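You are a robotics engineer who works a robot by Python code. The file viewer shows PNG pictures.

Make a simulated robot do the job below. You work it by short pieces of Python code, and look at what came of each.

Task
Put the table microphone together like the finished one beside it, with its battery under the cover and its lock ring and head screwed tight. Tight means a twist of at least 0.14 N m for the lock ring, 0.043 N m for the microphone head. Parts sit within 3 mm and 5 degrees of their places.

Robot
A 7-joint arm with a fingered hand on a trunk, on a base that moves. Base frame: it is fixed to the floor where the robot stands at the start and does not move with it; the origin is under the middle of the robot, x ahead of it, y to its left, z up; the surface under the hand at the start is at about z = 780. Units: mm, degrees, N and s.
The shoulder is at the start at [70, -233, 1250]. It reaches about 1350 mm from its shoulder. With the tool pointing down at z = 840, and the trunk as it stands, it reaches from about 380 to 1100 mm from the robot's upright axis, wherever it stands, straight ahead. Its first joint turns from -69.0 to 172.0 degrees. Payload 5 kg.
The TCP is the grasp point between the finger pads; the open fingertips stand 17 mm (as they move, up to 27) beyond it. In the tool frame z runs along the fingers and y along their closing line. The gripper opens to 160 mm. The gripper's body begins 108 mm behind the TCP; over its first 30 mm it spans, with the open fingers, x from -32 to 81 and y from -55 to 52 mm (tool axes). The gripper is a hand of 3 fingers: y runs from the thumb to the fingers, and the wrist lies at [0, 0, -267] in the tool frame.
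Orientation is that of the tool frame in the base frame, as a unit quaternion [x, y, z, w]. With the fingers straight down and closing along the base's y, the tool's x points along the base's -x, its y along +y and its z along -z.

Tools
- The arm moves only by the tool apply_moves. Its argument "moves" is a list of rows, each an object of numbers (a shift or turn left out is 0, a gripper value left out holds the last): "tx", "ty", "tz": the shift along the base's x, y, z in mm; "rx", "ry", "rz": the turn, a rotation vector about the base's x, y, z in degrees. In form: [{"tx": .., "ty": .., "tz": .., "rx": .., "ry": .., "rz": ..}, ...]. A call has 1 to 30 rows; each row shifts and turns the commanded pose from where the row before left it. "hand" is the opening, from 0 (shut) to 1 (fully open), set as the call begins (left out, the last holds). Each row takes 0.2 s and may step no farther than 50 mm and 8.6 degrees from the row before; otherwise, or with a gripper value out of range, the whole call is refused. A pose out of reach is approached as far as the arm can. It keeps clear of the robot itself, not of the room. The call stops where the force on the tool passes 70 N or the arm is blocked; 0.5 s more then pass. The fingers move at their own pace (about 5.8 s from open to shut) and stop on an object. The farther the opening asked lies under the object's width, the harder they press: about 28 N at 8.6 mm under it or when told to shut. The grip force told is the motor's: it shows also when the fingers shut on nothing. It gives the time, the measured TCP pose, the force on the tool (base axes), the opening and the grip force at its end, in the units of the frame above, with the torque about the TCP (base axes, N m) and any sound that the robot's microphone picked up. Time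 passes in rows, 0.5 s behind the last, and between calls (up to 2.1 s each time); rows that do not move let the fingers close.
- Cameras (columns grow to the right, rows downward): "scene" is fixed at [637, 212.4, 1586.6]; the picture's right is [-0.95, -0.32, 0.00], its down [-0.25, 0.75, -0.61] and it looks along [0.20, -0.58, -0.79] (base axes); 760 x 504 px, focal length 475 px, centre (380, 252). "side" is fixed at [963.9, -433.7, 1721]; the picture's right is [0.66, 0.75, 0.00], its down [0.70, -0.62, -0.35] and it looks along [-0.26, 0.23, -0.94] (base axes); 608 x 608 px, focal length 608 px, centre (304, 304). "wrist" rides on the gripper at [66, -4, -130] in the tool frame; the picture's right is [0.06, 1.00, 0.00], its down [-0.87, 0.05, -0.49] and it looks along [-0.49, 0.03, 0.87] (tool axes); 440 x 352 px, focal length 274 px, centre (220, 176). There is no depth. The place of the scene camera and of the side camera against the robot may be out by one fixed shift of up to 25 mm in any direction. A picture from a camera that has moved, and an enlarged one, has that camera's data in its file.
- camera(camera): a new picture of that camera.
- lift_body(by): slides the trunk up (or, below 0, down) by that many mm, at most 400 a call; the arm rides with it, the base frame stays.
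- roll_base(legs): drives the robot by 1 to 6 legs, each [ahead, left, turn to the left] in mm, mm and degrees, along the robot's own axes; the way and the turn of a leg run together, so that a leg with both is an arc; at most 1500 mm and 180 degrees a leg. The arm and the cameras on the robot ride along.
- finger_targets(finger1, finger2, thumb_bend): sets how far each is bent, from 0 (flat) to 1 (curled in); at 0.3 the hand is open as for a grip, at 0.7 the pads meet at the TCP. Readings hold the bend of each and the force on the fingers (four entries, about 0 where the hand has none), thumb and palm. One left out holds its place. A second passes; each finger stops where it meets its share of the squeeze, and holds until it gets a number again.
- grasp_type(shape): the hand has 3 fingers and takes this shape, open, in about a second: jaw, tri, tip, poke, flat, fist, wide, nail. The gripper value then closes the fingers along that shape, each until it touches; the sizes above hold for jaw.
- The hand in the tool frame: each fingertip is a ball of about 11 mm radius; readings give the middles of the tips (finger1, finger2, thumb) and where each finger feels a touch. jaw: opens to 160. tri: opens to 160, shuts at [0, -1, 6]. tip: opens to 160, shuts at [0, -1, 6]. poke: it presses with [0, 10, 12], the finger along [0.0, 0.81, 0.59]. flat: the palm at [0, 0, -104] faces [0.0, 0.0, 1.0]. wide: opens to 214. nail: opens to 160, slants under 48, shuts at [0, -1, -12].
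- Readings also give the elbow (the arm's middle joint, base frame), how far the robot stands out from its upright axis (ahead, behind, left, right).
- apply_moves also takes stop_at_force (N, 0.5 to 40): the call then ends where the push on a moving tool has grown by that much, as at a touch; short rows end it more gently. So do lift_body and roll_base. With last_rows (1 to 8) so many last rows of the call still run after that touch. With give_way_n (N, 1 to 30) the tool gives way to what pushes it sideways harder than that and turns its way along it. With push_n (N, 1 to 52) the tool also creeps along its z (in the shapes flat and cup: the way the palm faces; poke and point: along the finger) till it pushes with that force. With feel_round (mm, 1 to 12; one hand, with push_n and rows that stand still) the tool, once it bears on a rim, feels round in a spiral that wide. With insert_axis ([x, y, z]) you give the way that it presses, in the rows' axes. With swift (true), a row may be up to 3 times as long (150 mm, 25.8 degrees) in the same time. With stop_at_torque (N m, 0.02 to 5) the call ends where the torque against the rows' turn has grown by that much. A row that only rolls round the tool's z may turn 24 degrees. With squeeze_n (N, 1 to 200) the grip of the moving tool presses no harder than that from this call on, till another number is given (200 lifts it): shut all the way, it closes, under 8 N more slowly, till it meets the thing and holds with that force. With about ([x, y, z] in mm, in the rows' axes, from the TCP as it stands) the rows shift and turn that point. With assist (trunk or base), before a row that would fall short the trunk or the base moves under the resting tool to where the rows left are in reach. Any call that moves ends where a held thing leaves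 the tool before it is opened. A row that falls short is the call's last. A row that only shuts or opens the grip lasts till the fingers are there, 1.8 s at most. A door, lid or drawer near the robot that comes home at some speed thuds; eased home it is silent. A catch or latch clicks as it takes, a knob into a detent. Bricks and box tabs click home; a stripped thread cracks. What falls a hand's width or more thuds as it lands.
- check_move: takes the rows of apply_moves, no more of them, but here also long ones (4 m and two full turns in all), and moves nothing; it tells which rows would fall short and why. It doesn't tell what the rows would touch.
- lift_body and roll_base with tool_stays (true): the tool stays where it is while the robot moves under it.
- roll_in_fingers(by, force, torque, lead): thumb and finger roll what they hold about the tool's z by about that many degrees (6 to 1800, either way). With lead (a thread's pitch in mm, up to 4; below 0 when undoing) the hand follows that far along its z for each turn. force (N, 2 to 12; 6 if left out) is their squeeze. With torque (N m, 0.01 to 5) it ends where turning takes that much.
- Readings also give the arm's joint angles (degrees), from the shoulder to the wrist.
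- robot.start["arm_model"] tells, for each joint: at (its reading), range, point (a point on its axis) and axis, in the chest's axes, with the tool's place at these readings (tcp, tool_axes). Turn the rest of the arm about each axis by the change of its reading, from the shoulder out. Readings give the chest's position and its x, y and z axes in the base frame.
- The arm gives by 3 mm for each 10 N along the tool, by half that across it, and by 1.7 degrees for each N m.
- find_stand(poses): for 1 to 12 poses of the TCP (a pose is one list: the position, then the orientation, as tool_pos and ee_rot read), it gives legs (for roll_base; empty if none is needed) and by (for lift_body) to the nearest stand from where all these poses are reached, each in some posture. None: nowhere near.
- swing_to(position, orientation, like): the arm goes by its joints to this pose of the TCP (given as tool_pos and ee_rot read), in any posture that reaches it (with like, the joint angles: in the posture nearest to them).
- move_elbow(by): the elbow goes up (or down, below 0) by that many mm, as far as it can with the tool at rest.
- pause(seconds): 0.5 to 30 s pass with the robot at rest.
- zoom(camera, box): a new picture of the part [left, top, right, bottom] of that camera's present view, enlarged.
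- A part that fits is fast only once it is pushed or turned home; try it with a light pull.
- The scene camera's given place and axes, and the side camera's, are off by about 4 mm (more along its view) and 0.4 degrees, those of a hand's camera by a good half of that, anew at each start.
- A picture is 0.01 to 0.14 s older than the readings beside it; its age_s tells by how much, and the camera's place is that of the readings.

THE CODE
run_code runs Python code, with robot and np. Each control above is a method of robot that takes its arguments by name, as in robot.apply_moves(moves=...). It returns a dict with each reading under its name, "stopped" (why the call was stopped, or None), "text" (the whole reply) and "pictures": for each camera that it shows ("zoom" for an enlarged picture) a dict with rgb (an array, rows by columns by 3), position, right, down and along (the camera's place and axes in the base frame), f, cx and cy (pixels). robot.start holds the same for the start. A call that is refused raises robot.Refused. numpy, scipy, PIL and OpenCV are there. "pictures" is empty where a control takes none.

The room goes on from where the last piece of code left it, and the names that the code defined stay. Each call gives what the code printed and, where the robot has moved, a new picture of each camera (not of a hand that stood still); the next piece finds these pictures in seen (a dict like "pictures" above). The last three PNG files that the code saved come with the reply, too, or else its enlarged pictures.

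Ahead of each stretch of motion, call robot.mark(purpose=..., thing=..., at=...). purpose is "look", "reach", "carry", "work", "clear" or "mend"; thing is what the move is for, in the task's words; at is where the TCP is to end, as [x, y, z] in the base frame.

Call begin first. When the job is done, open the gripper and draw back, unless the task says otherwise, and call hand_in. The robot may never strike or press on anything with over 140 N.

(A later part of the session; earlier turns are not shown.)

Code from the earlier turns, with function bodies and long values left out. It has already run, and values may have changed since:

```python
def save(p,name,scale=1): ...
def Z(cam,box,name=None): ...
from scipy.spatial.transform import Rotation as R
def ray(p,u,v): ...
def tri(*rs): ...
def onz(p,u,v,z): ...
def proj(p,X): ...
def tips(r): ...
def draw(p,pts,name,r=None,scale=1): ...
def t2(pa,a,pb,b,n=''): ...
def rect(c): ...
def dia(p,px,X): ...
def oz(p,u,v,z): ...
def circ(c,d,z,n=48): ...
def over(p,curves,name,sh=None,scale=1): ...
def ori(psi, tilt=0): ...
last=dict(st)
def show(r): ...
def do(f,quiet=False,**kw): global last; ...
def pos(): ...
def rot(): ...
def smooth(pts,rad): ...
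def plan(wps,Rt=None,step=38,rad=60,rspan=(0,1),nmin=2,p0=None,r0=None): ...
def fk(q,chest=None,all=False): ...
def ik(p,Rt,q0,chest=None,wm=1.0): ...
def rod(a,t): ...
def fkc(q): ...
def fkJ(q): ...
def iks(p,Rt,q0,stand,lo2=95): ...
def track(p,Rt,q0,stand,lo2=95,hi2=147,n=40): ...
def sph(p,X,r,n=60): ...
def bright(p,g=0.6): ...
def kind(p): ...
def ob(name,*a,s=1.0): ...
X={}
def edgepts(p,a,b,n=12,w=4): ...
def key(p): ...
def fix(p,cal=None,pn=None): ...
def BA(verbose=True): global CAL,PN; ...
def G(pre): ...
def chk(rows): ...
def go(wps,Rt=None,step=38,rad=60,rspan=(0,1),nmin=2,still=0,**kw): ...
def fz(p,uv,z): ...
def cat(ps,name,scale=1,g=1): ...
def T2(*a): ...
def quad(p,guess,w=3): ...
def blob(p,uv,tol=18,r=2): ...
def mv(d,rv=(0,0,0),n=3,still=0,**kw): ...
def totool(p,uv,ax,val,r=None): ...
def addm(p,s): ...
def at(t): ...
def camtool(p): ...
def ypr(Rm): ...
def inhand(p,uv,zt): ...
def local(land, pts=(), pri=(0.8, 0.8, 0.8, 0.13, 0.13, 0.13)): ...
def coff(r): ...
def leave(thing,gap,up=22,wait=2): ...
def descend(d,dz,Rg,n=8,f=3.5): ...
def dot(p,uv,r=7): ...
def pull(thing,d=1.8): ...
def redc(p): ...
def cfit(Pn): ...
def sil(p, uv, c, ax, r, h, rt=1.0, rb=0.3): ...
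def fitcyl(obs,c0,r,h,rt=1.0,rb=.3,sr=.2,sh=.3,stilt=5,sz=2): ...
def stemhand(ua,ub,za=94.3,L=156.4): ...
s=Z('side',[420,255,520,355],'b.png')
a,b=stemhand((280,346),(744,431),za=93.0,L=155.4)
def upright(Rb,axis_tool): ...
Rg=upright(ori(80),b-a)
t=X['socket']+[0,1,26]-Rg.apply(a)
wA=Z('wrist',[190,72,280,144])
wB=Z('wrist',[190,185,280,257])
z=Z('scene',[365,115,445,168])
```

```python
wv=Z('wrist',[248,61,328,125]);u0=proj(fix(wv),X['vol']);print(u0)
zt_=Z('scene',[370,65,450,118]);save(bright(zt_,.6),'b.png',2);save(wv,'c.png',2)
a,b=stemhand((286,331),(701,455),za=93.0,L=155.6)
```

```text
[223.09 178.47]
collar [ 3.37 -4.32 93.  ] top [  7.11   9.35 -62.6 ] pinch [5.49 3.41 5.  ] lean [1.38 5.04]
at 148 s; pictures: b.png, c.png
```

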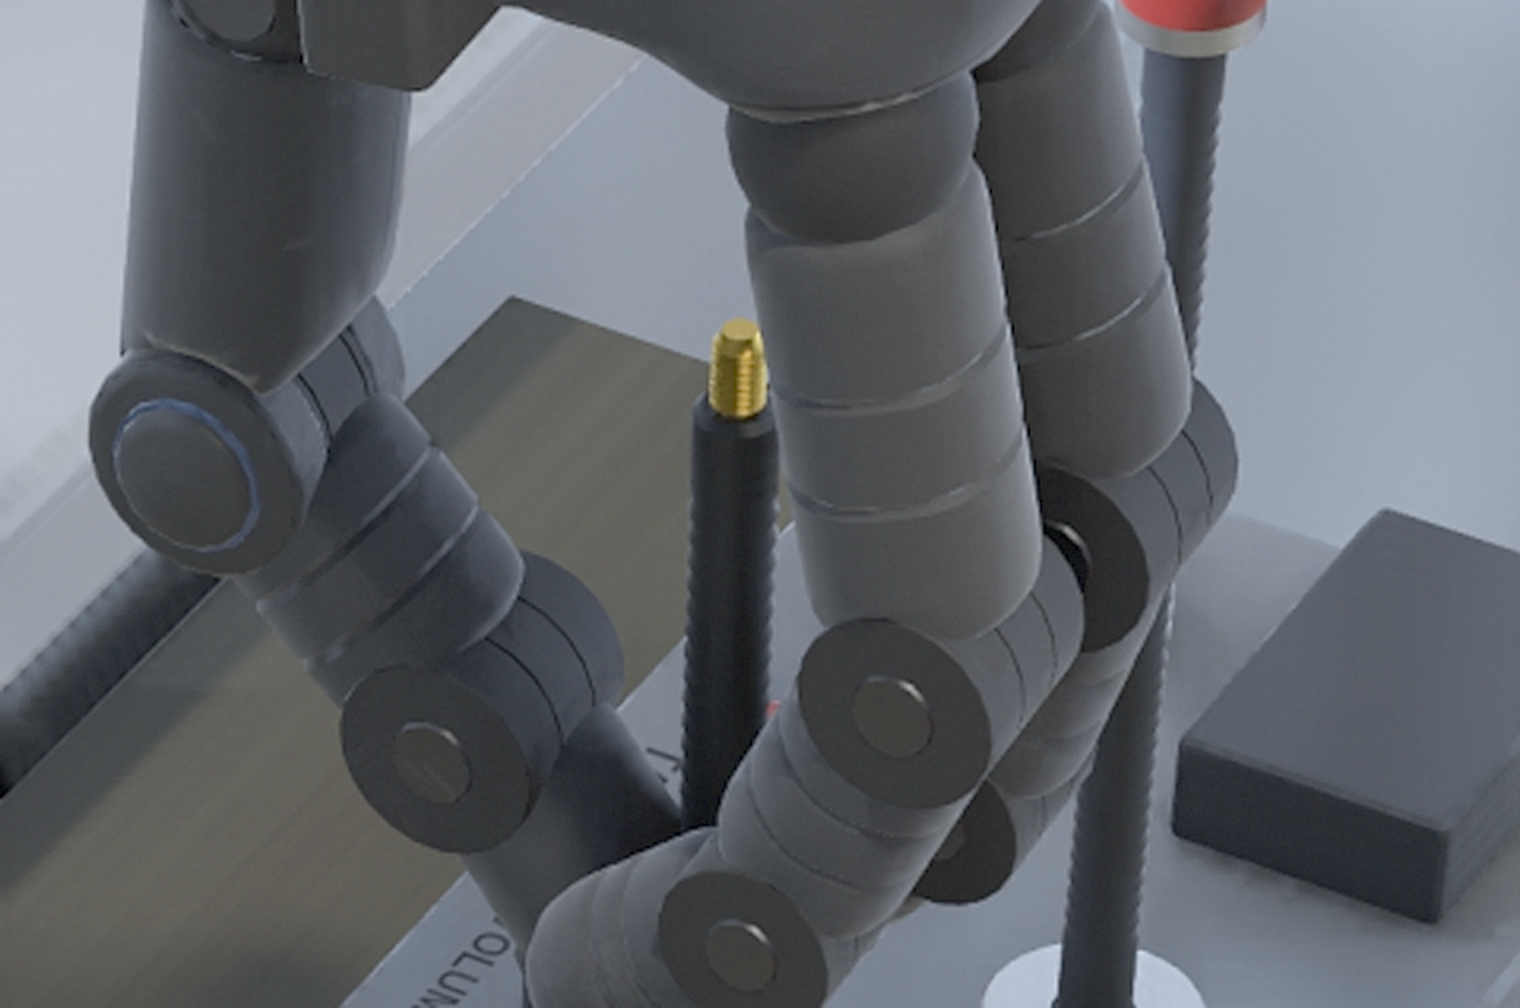

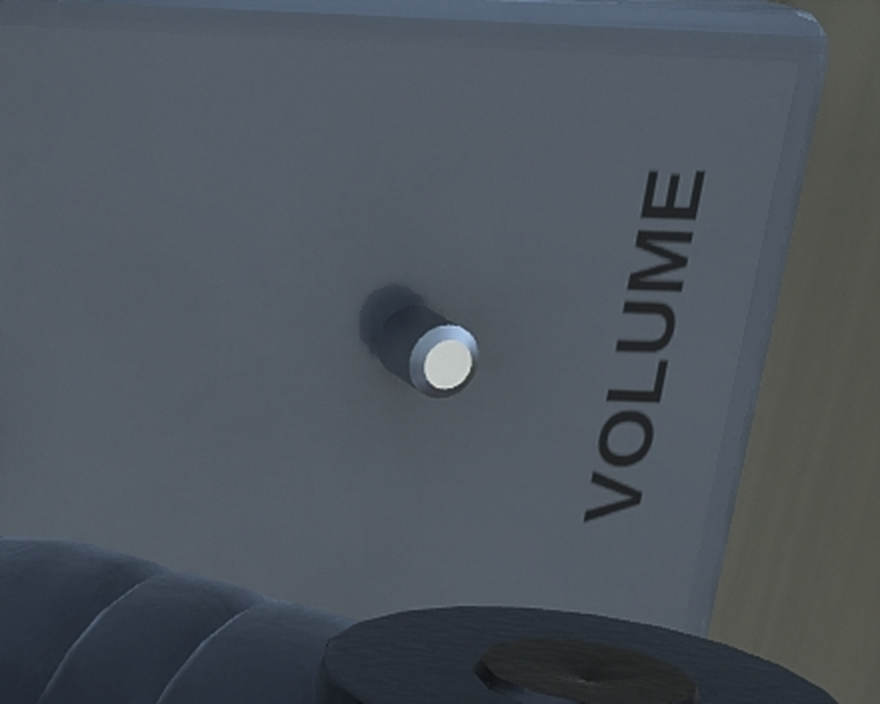

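```python
print('socket px',proj(fix(z),X['socket'])*2,'seen (763,734)')
S=local([(wv,np.array([224,182.]),X['vol'])],[[(wA,np.array([143,165.5])),(z,np.array([793,528])/2)],[(wB,np.array([350.5,227.5])),(zt_,np.array([740,329])/2)]])
ax=(S[1]-S[0]);L=np.linalg.norm(ax);ax/=L;tip=S[0]-ax*15;print(S,L,np.degrees(ax[:2]),'need',X['socket']-tip)
over(fix(wA),[circ(X['socket'],18,832.3),circ(X['socket'],18,819)],'a.png',sh=np.zeros(3),scale=2)
```

```text
socket px [764.18 737.44] seen (763,734)
pn [-0.12 -0.29 -0.11  0.04 -0.01 -0.02] res [ 0.05 -0.21 -0.13  0.05  0.21  0.01  0.02 -0.01 -0.07 -0.  ]
[[ 865.98 -625.69  862.34]
 [ 868.52 -625.91 1018.73]] 156.41014218937778 [ 0.93 -0.08] need [  1.29   4.74 -14.44]
at 148 s; pictures: a.png
```

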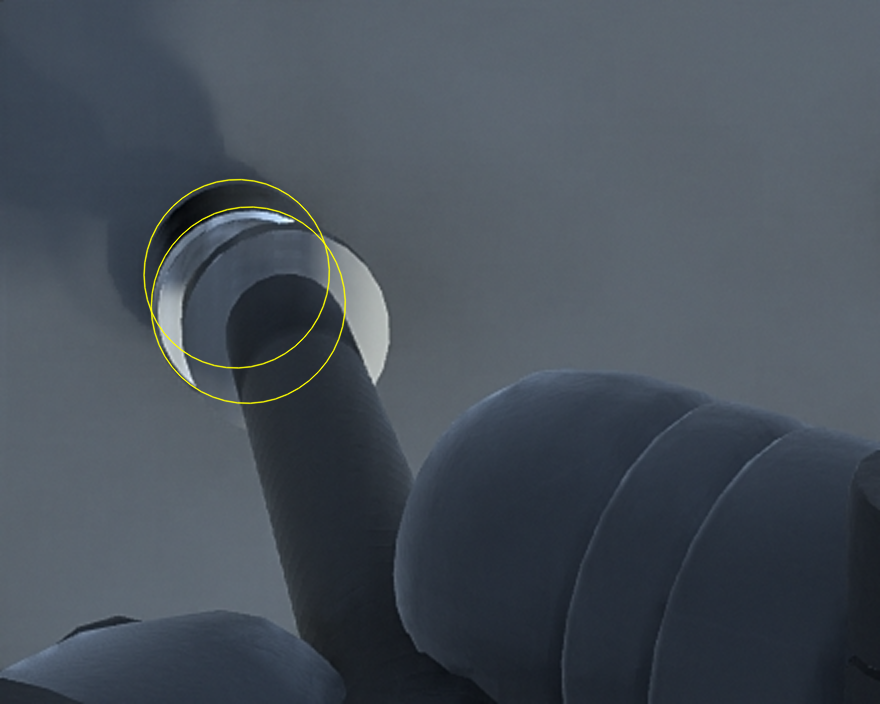

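```python
do(robot.apply_moves,moves=[dict(tx=-.2,ty=1.8,tz=-2.5,ry=-.35),dict(tx=-.2,ty=2,tz=-4,ry=-.35),dict(tx=-.1,ty=.8,tz=-4,ry=-.2),dict(tz=-2)])
wA=Z('wrist',[190,72,280,144]);wB=Z('wrist',[190,185,280,257]);wv=Z('wrist',[252,61,332,125]);cat([wA,wB,wv],'a.png',1.5,.7)
z=Z('scene',[365,115,445,168]);save(bright(z,.7),'b.png',2)
print(proj(fix(z),np.r_[X['socket'][:2],849.8])*2)
```

```text
t 149.1 pos [871.5, -611.7, 940.5] ypr [80.1   2.2   4.69] F [0.6, -0.5, 0.0] T [0.03, 0.0, 0.0] gap 0.0 grip 20.0 stop None
  tips [[14.5, 12.6, 6.9], [-14.9, 2.2, 2.7], [0.1, -9.2, 3.8]] ff [16.3, 0.1, 0.1, 0.1, 20.4, 0.0] q [7.3, 119.0, -50.6, 83.5, -56.6, 33.6, -55.5]
   touch : [[10.0, 6.8, 5.9], None, [0.6, -1.1, 4.5]]
   joints allow a turn about the tool's z of : [240.0, -180.0]
[769.83 631.06]
at 149 s; pictures: scene, wrist, side, a.png, b.png
```

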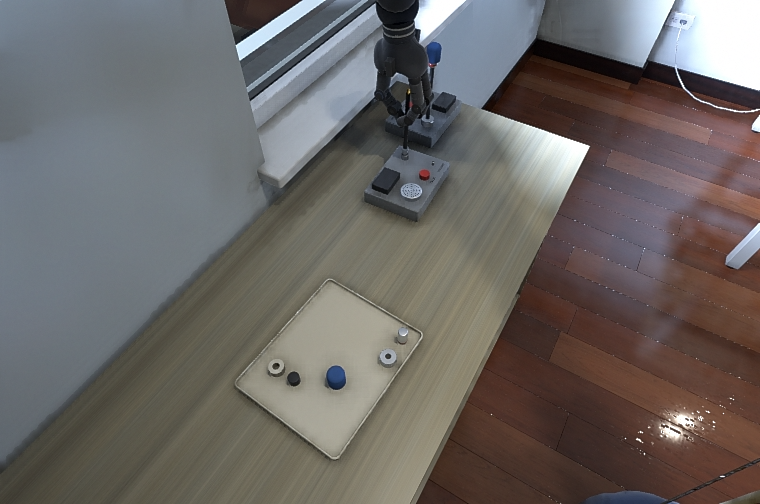

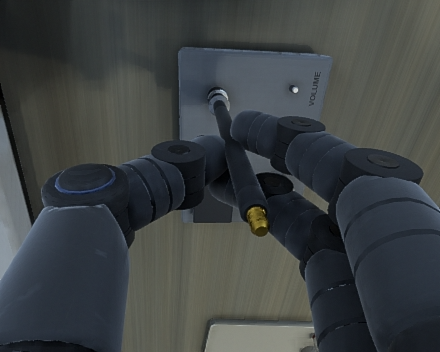

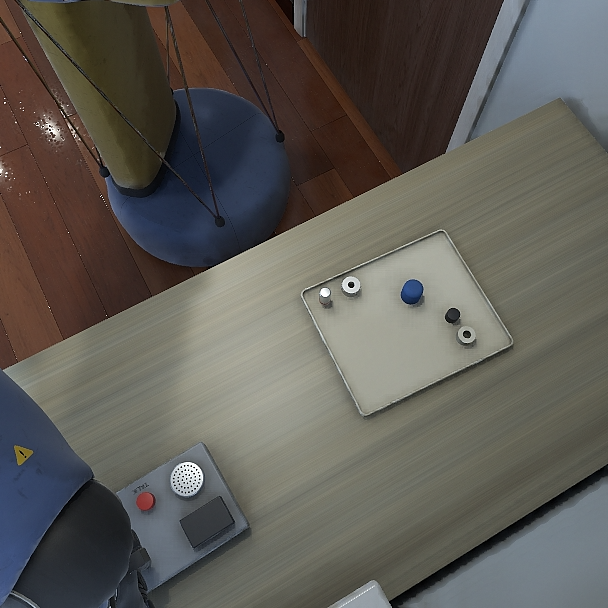

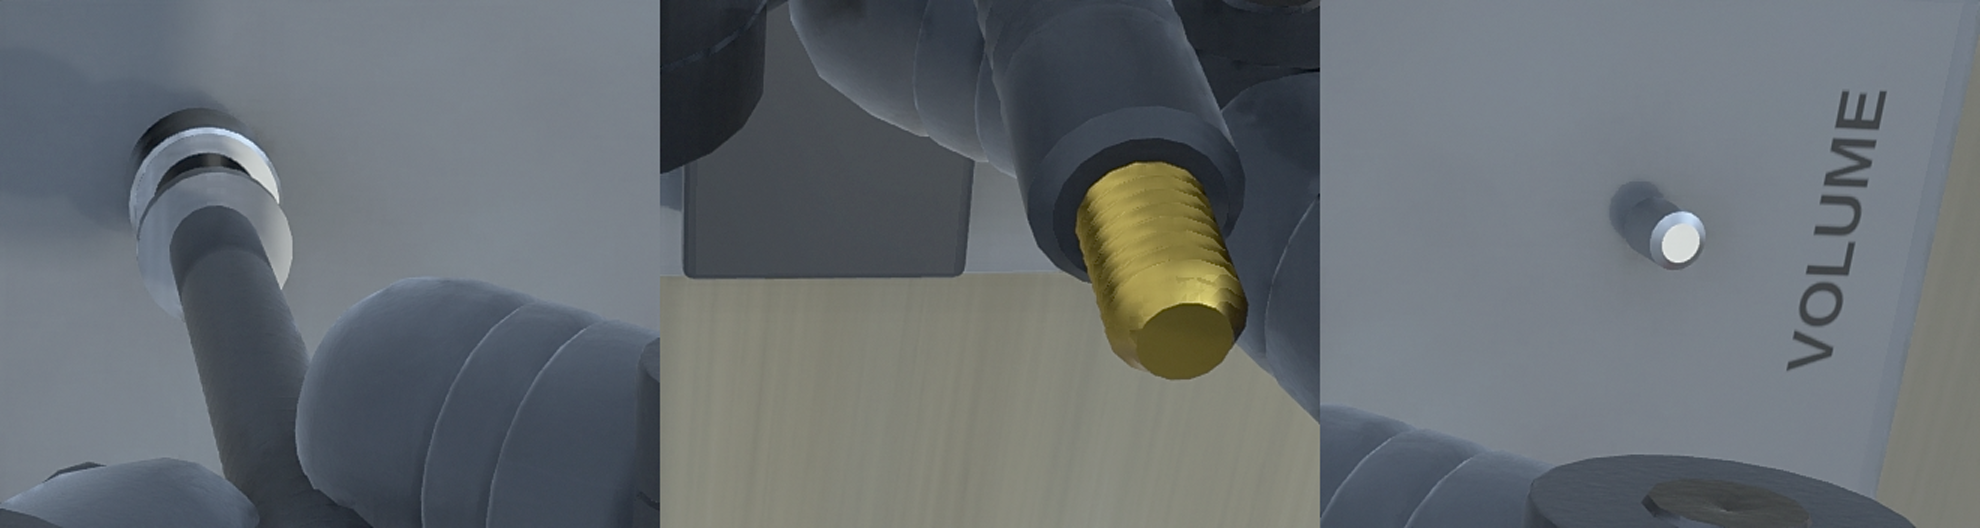

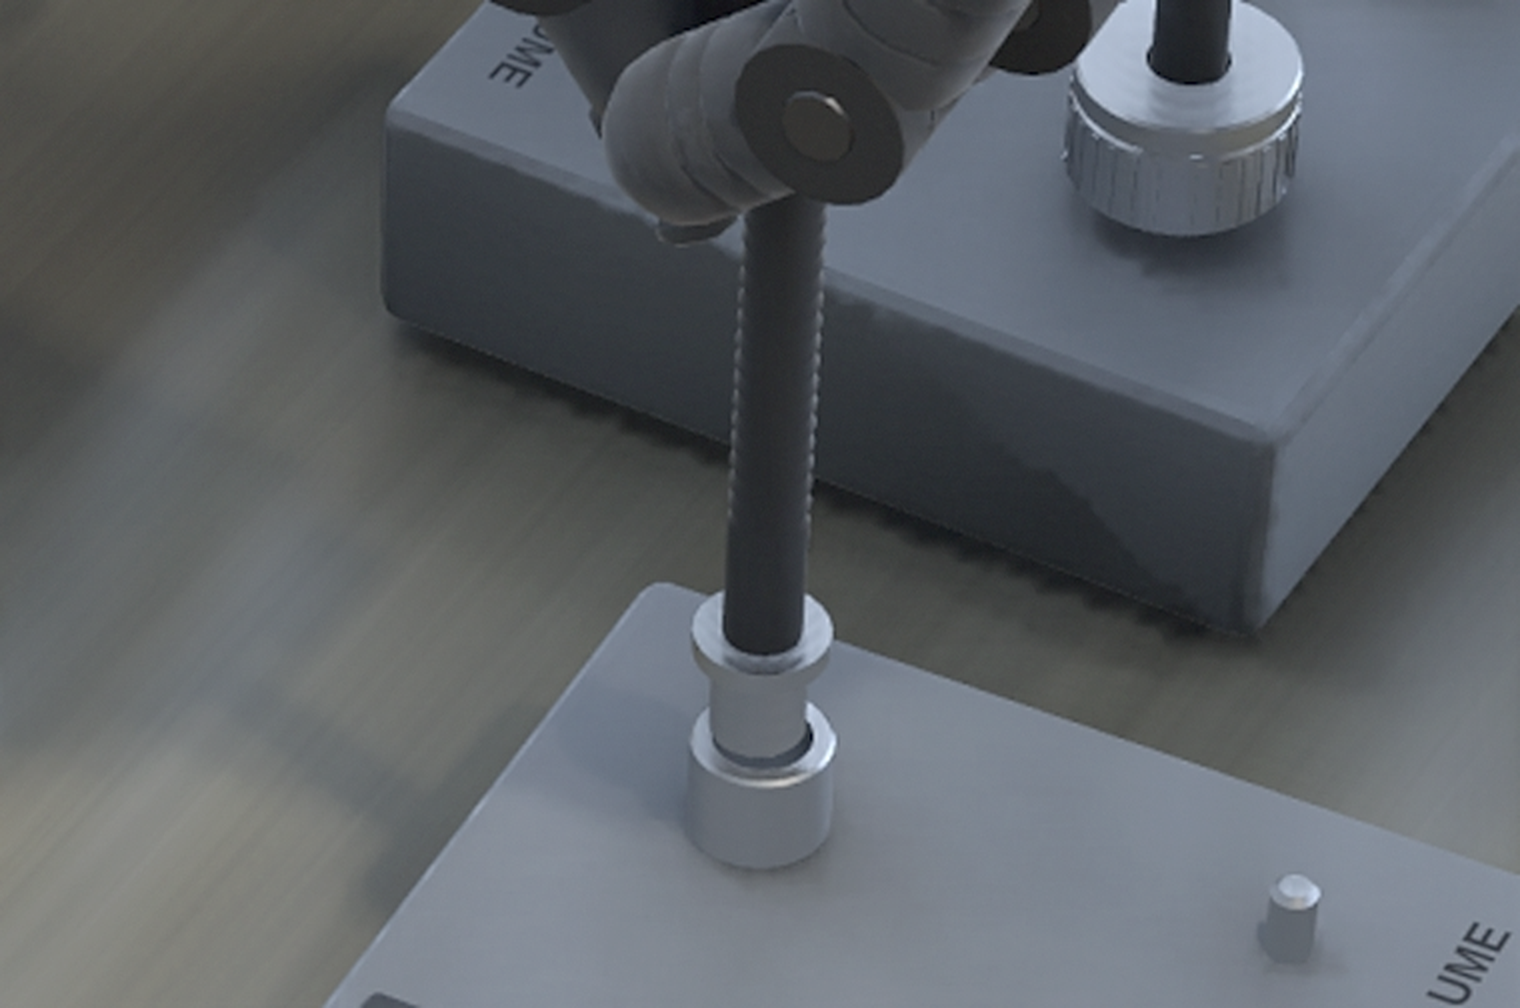

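```python
S=local([(wv,np.array([1681-1320,243])/1.5,X['vol'])],[[(wA,np.array([143,165.5])),(z,np.array([763.5,636])/2)]]);d=X['socket']-S[0];print(S,d)
d=np.clip(d[:2],-1,1)
do(robot.apply_moves,moves=[dict(tx=float(d[0]),ty=float(d[1]),tz=-.5)]+[dict(tz=-1.5)]*18,stop_at_force=14)
z=Z('scene',[365,115,445,168]);save(bright(z,.7),'b.png',2)
```

```text
pn [-0.16 -0.51 -0.17  0.06 -0.01 -0.02] res [ 0.01 -0.31 -0.06  0.02  0.1   0.01]
[[ 867.53 -620.08  849.56]] [ -0.51  -0.85 -16.65]
t 152.7 pos [871.3, -614.3, 926.1] ypr [80.1   2.2   4.69] F [-0.2, 1.6, 4.1] T [-0.03, -0.03, 0.02] gap 0.0 grip 19.3 stop stopped in row 15: the force on the tool changed by as much as was asked; the commanded pose now lies on the row's line, as far along as the tool got
  tips [[15.5, 12.1, 6.0], [-14.9, 1.2, 2.8], [0.1, -9.2, 3.8]] ff [17.2, 0.0, 0.0, 0.1, 21.2, 0.0] q [7.3, 118.0, -51.0, 83.3, -56.0, 32.9, -55.3]
   touch : [[10.0, 6.8, 5.4], None, [1.3, -2.5, 4.6]]
   joints allow a turn about the tool's z of : [240.0, -180.0]
   heard : snap
   stopped in row 15 : the force on the tool changed by as much as was asked; the commanded pose now lies on the row's line, as far along as the tool got
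at 153 s; pictures: scene, wrist, side, b.png
```

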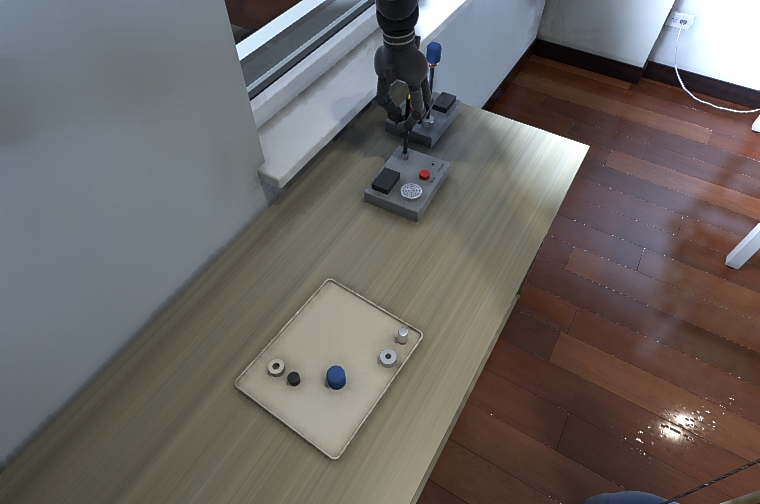

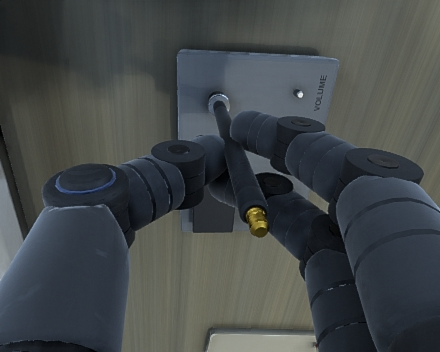

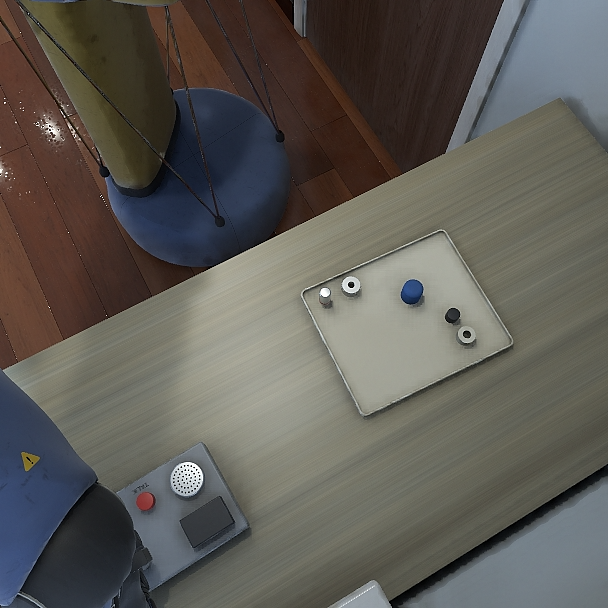

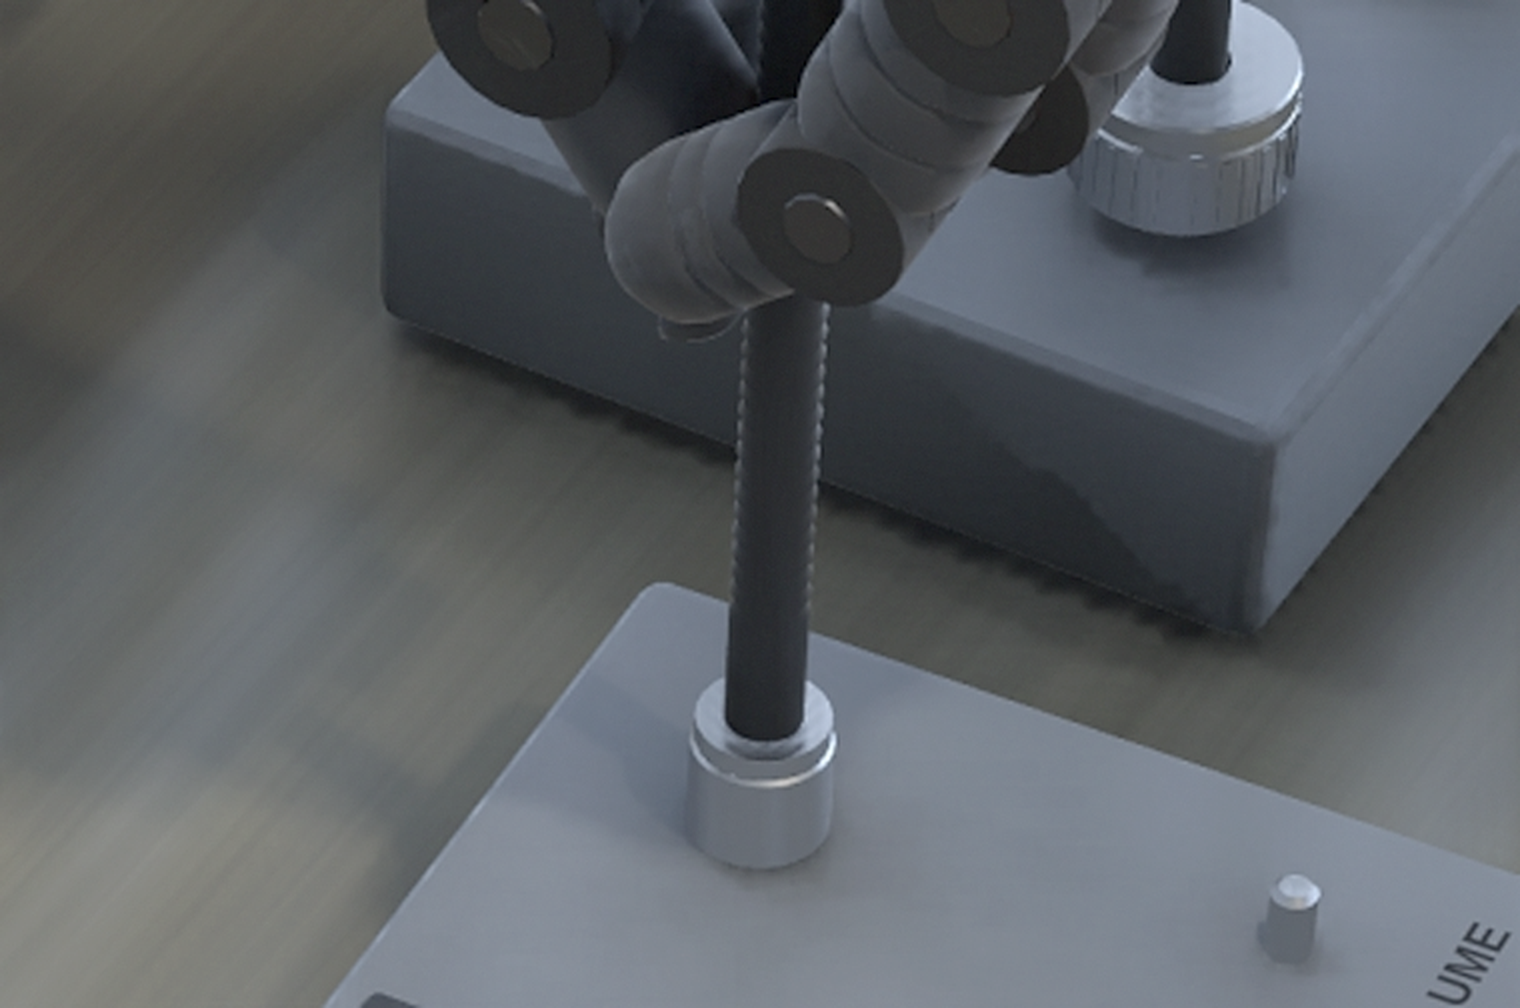

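```python
r=pull('gooseneck',3.3)
assert r['mean force'][2]<-1
robot.mark(purpose='clear',thing='gooseneck',at=list(pos()+[10,60,0]))
do(robot.apply_moves,quiet=True,moves=[dict(tz=-.4)]*2+[dict(tz=0)]*2,hand=22/160)
wB=Z('wrist',[190,185,280,257]);zt_=Z('scene',[370,70,450,123]);wv=Z('wrist',[258,61,338,125]);stB=last
Rg=ori(35);g=X['knob']-Rg.apply([0,coff(10.5),0]);g[2]=802
p_=pos()
robot.mark(purpose='reach',thing='volume knob',at=list(g))
go([p_+[18,120,0],[g[0],g[1]-3,880],[g[0],g[1],828]],Rg,step=40,rad=50,rspan=(.15,.9))
w=Z('wrist',[160,90,300,202]);save(bright(w,.7),'a.png',2);addm(w,last)
print(proj(fix(w),X['knob'])*2,camtool(w)[0],g)
zS=Z('scene',[370,80,450,170],'b.png');sS=Z('side',[80,508,180,608],'c.png')
```

```text
t 153.7 pos [870.7, -613.3, 926.7] ypr [80.18  2.03  4.71] F [0.5, 0.4, -4.9] T [0.08, -0.07, -0.01] gap 0.0 grip 20.0 stop None
  tips [[15.1, 10.5, 7.5], [-14.9, 1.2, 2.8], [0.6, -9.6, 4.9]] ff [15.7, 0.1, 0.0, 0.1, 19.8, 0.0] q [7.6, 118.3, -51.2, 83.7, -55.9, 32.9, -55.2]
   mean force : [0.37, 0.24, -4.31]
   touch : [[10.2, 6.3, 5.8], None, [2.0, -1.9, 5.1]]
   joints allow a turn about the tool's z of : [240.0, -180.0]
t 160.1 pos [892.1, -44.4, 827.4] ypr [34.91 -0.18  0.18] F [0.0, -0.2, 0.2] T [0.0, 0.01, -0.01] gap 23.4 grip 0.1 stop None
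  tips [[15.8, 22.3, 5.2], [-15.3, 21.6, 6.7], [-0.2, -22.8, 5.1]] ff [0.1, 0.1, 0.0, 0.1, 0.0, 0.0] q [-49.6, 123.3, 21.6, 103.7, -53.4, 12.5, 41.0]
   joints allow a turn about the tool's z of : [130.0, -220.0]
[421.72 317.51] [892.37 -43.77 828.47] [893.67 -44.93 802.  ]
at 160 s; pictures: scene, wrist, side, a.png, b.png, c.png
```

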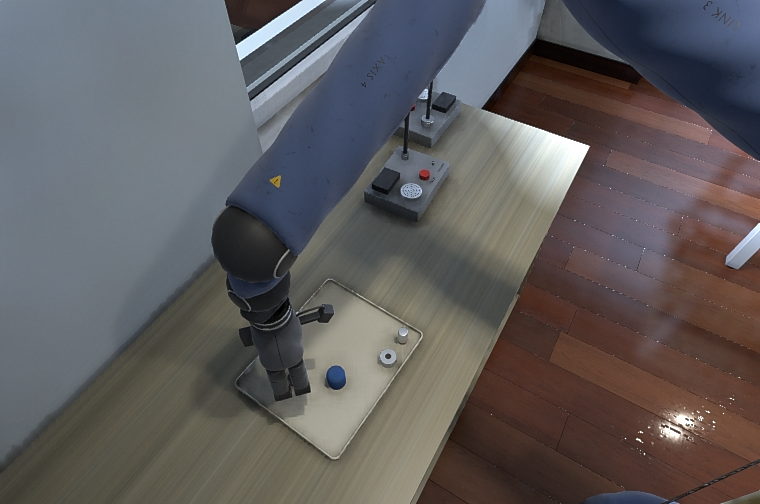

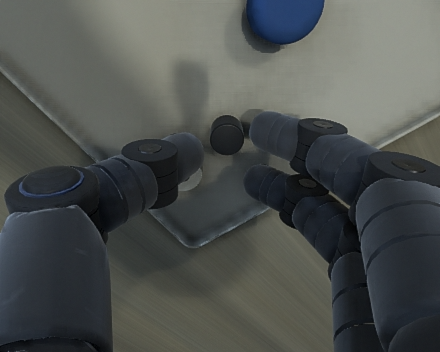

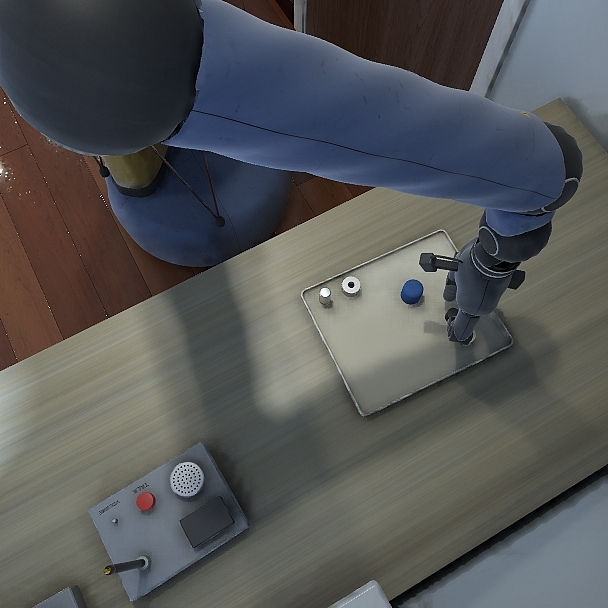

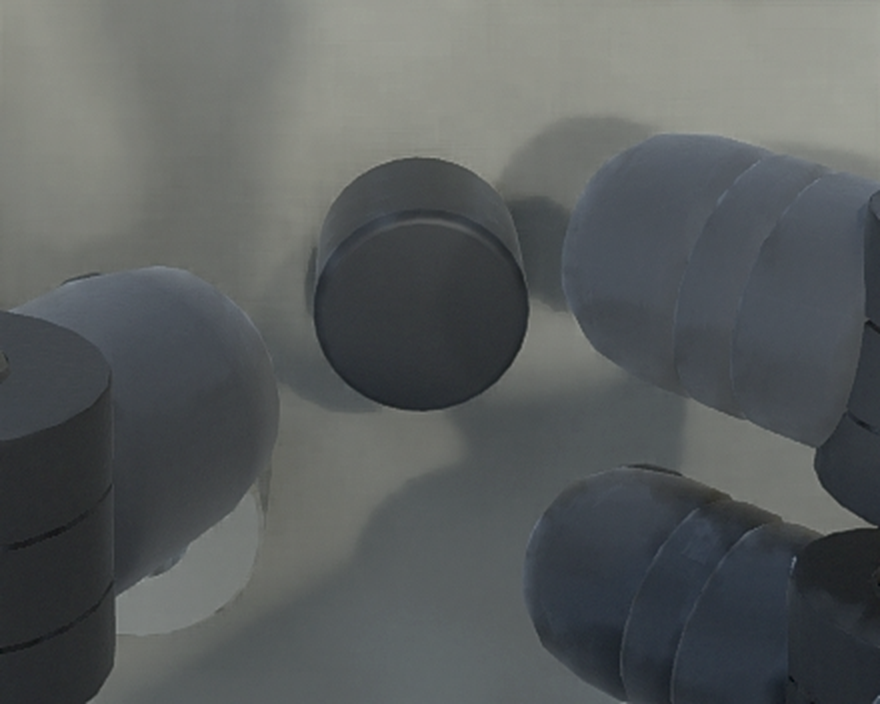

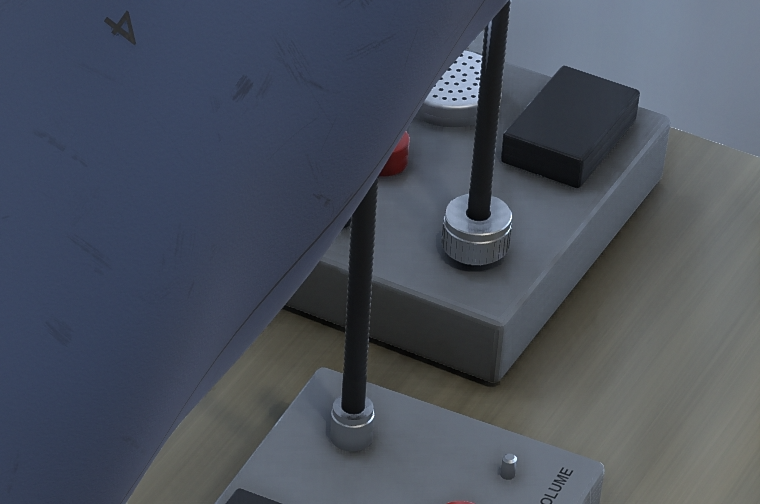

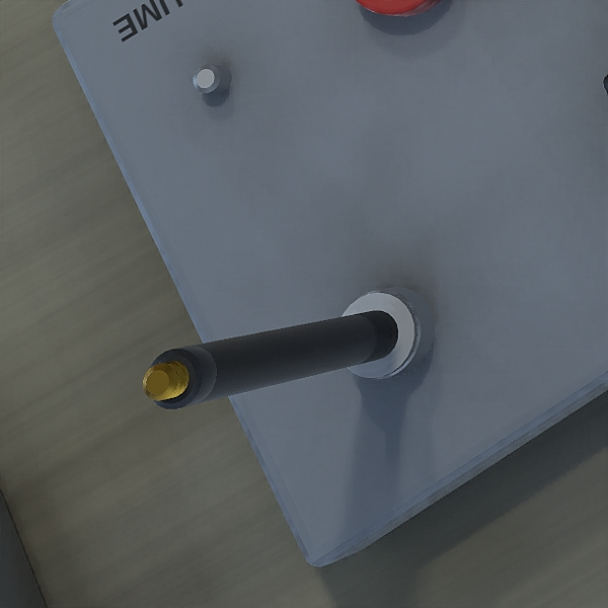

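```python
d=fz(w,(211,156),799.2)-Rg.apply([-.3,coff(10.5),0])-camtool(w)[0];print(d)
descend(d,-21,Rg,n=9)
do(robot.apply_moves,moves=[{'tz':0}],hand=0,squeeze_n=6)
w_0=Z('wrist',[175,110,285,198])
robot.mark(purpose='carry',thing='volume knob',at=[799,-621,837])
do(robot.apply_moves,moves=[{'tz':3},{'tz':7},{'tz':8},{'tz':5}])
w=Z('wrist',[175,110,285,198]);cat([w_0,w],'a.png',2,.6)
```

```text
[  0.74  -1.55 -29.27]
t 163.0 pos [895.4, -46.4, 803.4] ypr [34.91 -0.18  0.18] F [-0.2, -0.1, 1.4] T [-0.04, -0.03, -0.02] gap 21.3 grip 0.1 stop stopped in row 12: the force on the tool changed by as much as was asked; the commanded pose now lies on the row's line, as far along as the tool got
  tips [[15.8, 22.3, 5.2], [-15.3, 21.6, 6.7], [-0.2, -22.8, 5.1]] ff [0.0, 0.1, 0.1, 0.1, 1.7, 0.0] q [-52.2, 123.4, 21.5, 102.8, -51.4, 11.5, 40.8]
   touch : [None, None, [-2.1, -25.3, 13.7]]
   joints allow a turn about the tool's z of : [130.0, -220.0]
   stopped in row 12 : the force on the tool changed by as much as was asked; the commanded pose now lies on the row's line, as far along as the tool got
t 164.3 pos [895.6, -45.9, 802.9] ypr [34.91 -0.25  0.04] F [0.8, 0.3, 1.5] T [0.03, -0.01, 0.01] gap 10.4 grip 6.0 stop None
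  tips [[14.9, 15.8, 6.2], [-15.3, 16.0, 5.3], [-0.4, -15.0, 5.7]] ff [3.3, 1.9, 0.0, 0.1, 5.5, 0.0] q [-52.3, 123.5, 21.6, 102.7, -51.3, 11.5, 40.8]
   mean force : [-0.45, -0.86, 2.46]
   touch : [[10.2, 10.7, 7.7], [-9.2, 10.2, 6.1], [0.0, -6.2, 5.7]]
   joints allow a turn about the tool's z of : [130.0, -220.0]
t 165.4 pos [892.2, -45.5, 825.2] ypr [34.91 -0.4   0.12] F [0.4, 0.2, -0.5] T [-0.04, 0.0, 0.03] gap 10.3 grip 5.4 stop None
  tips [[14.9, 15.8, 6.2], [-15.3, 16.0, 5.3], [-0.4, -15.0, 5.7]] ff [3.1, 2.2, 0.0, 0.0, 5.6, 0.0] q [-49.7, 123.2, 21.2, 103.5, -52.9, 12.4, 40.7]
   touch : [[8.0, 9.7, 5.9], [-9.2, 10.2, 6.0], [-0.1, -6.4, 5.5]]
   joints allow a turn about the tool's z of : [130.0, -220.0]
at 165 s; pictures: scene, wrist, side, a.png
```

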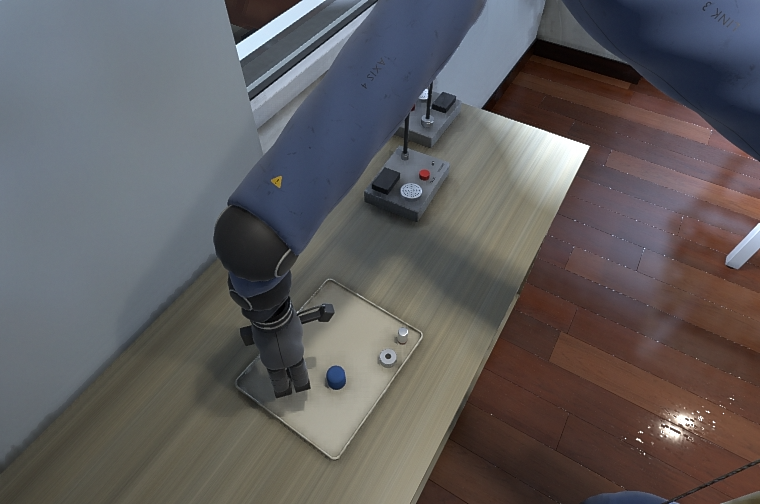

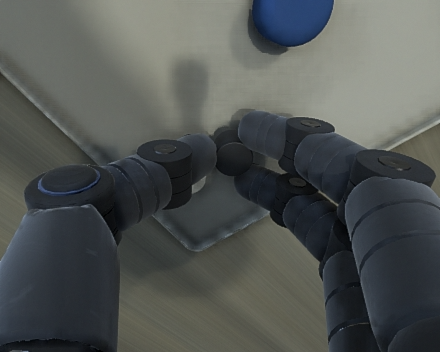

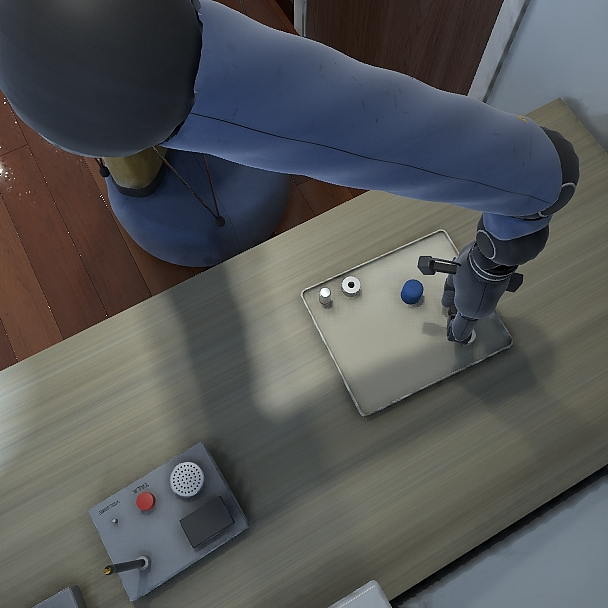

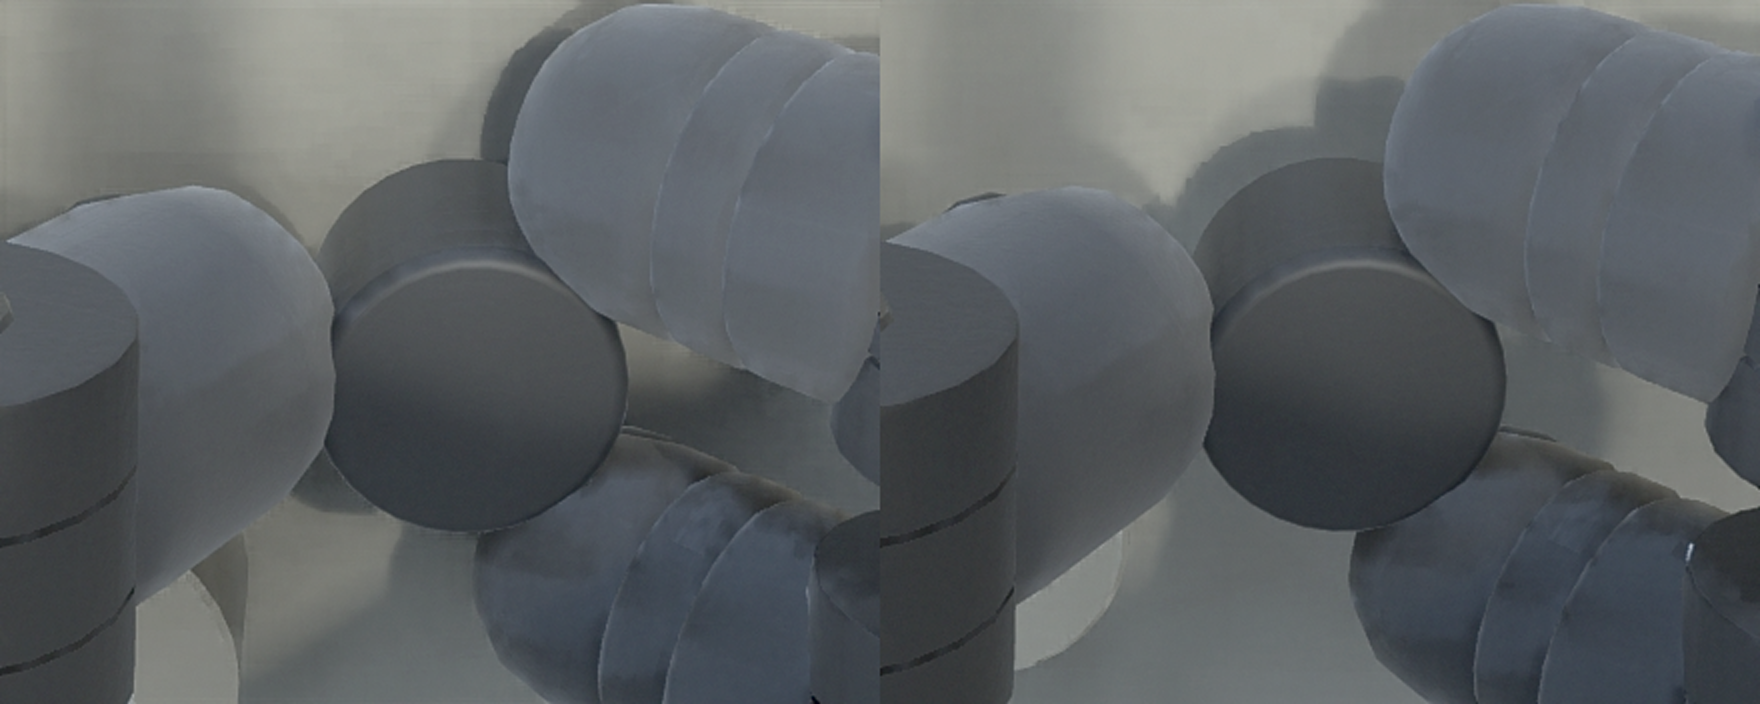

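```python
kp=np.array([(626,380),(606,452),(470,530),(400,517),(325,445),(480,247),(380,275),(615,325)])/2
gh=cfit([inhand(w,uv,4.2) for uv in kp])
t=X['vol']+[0,1.5,0]-Rg.apply(gh);t[2]=854
go([[880,-100,850],[778,-500,872],[782,-600,870],t+[0,0,8],t],Rg,step=36,rad=40)
w=Z('wrist',[175,110,285,198]);save(bright(w,.6),'a.png',2);addm(w,last)
z=Z('scene',[395,130,475,183]);save(bright(z,.6),'b.png',2);print(t,camtool(w)[0])
```

```text
circle [-0.81  4.11] d 21.13 res [-0.06 -0.14  0.04  0.06 -0.02 -0.01 -0.05  0.17]
t 170.2 pos [802.9, -623.0, 854.3] ypr [35.02  0.36 -0.37] F [0.1, -0.3, -0.3] T [0.01, 0.04, 0.01] gap 10.2 grip 3.9 stop None
  tips [[14.9, 15.8, 6.2], [-15.3, 16.0, 5.3], [-0.4, -17.5, 4.1]] ff [2.2, 1.8, 0.1, 0.0, 3.8, 0.1] q [15.8, 120.4, -67.9, 95.3, -38.7, 24.3, -2.8]
   touch : [[8.0, 9.6, 5.7], [-9.7, 10.1, 5.9], [-0.2, -6.7, 4.4]]
   joints allow a turn about the tool's z of : [190.0, -220.0]
[ 799.89 -621.99  854.  ] [ 803.79 -621.08  854.7 ]
at 170 s; pictures: scene, wrist, side, a.png, b.png
```

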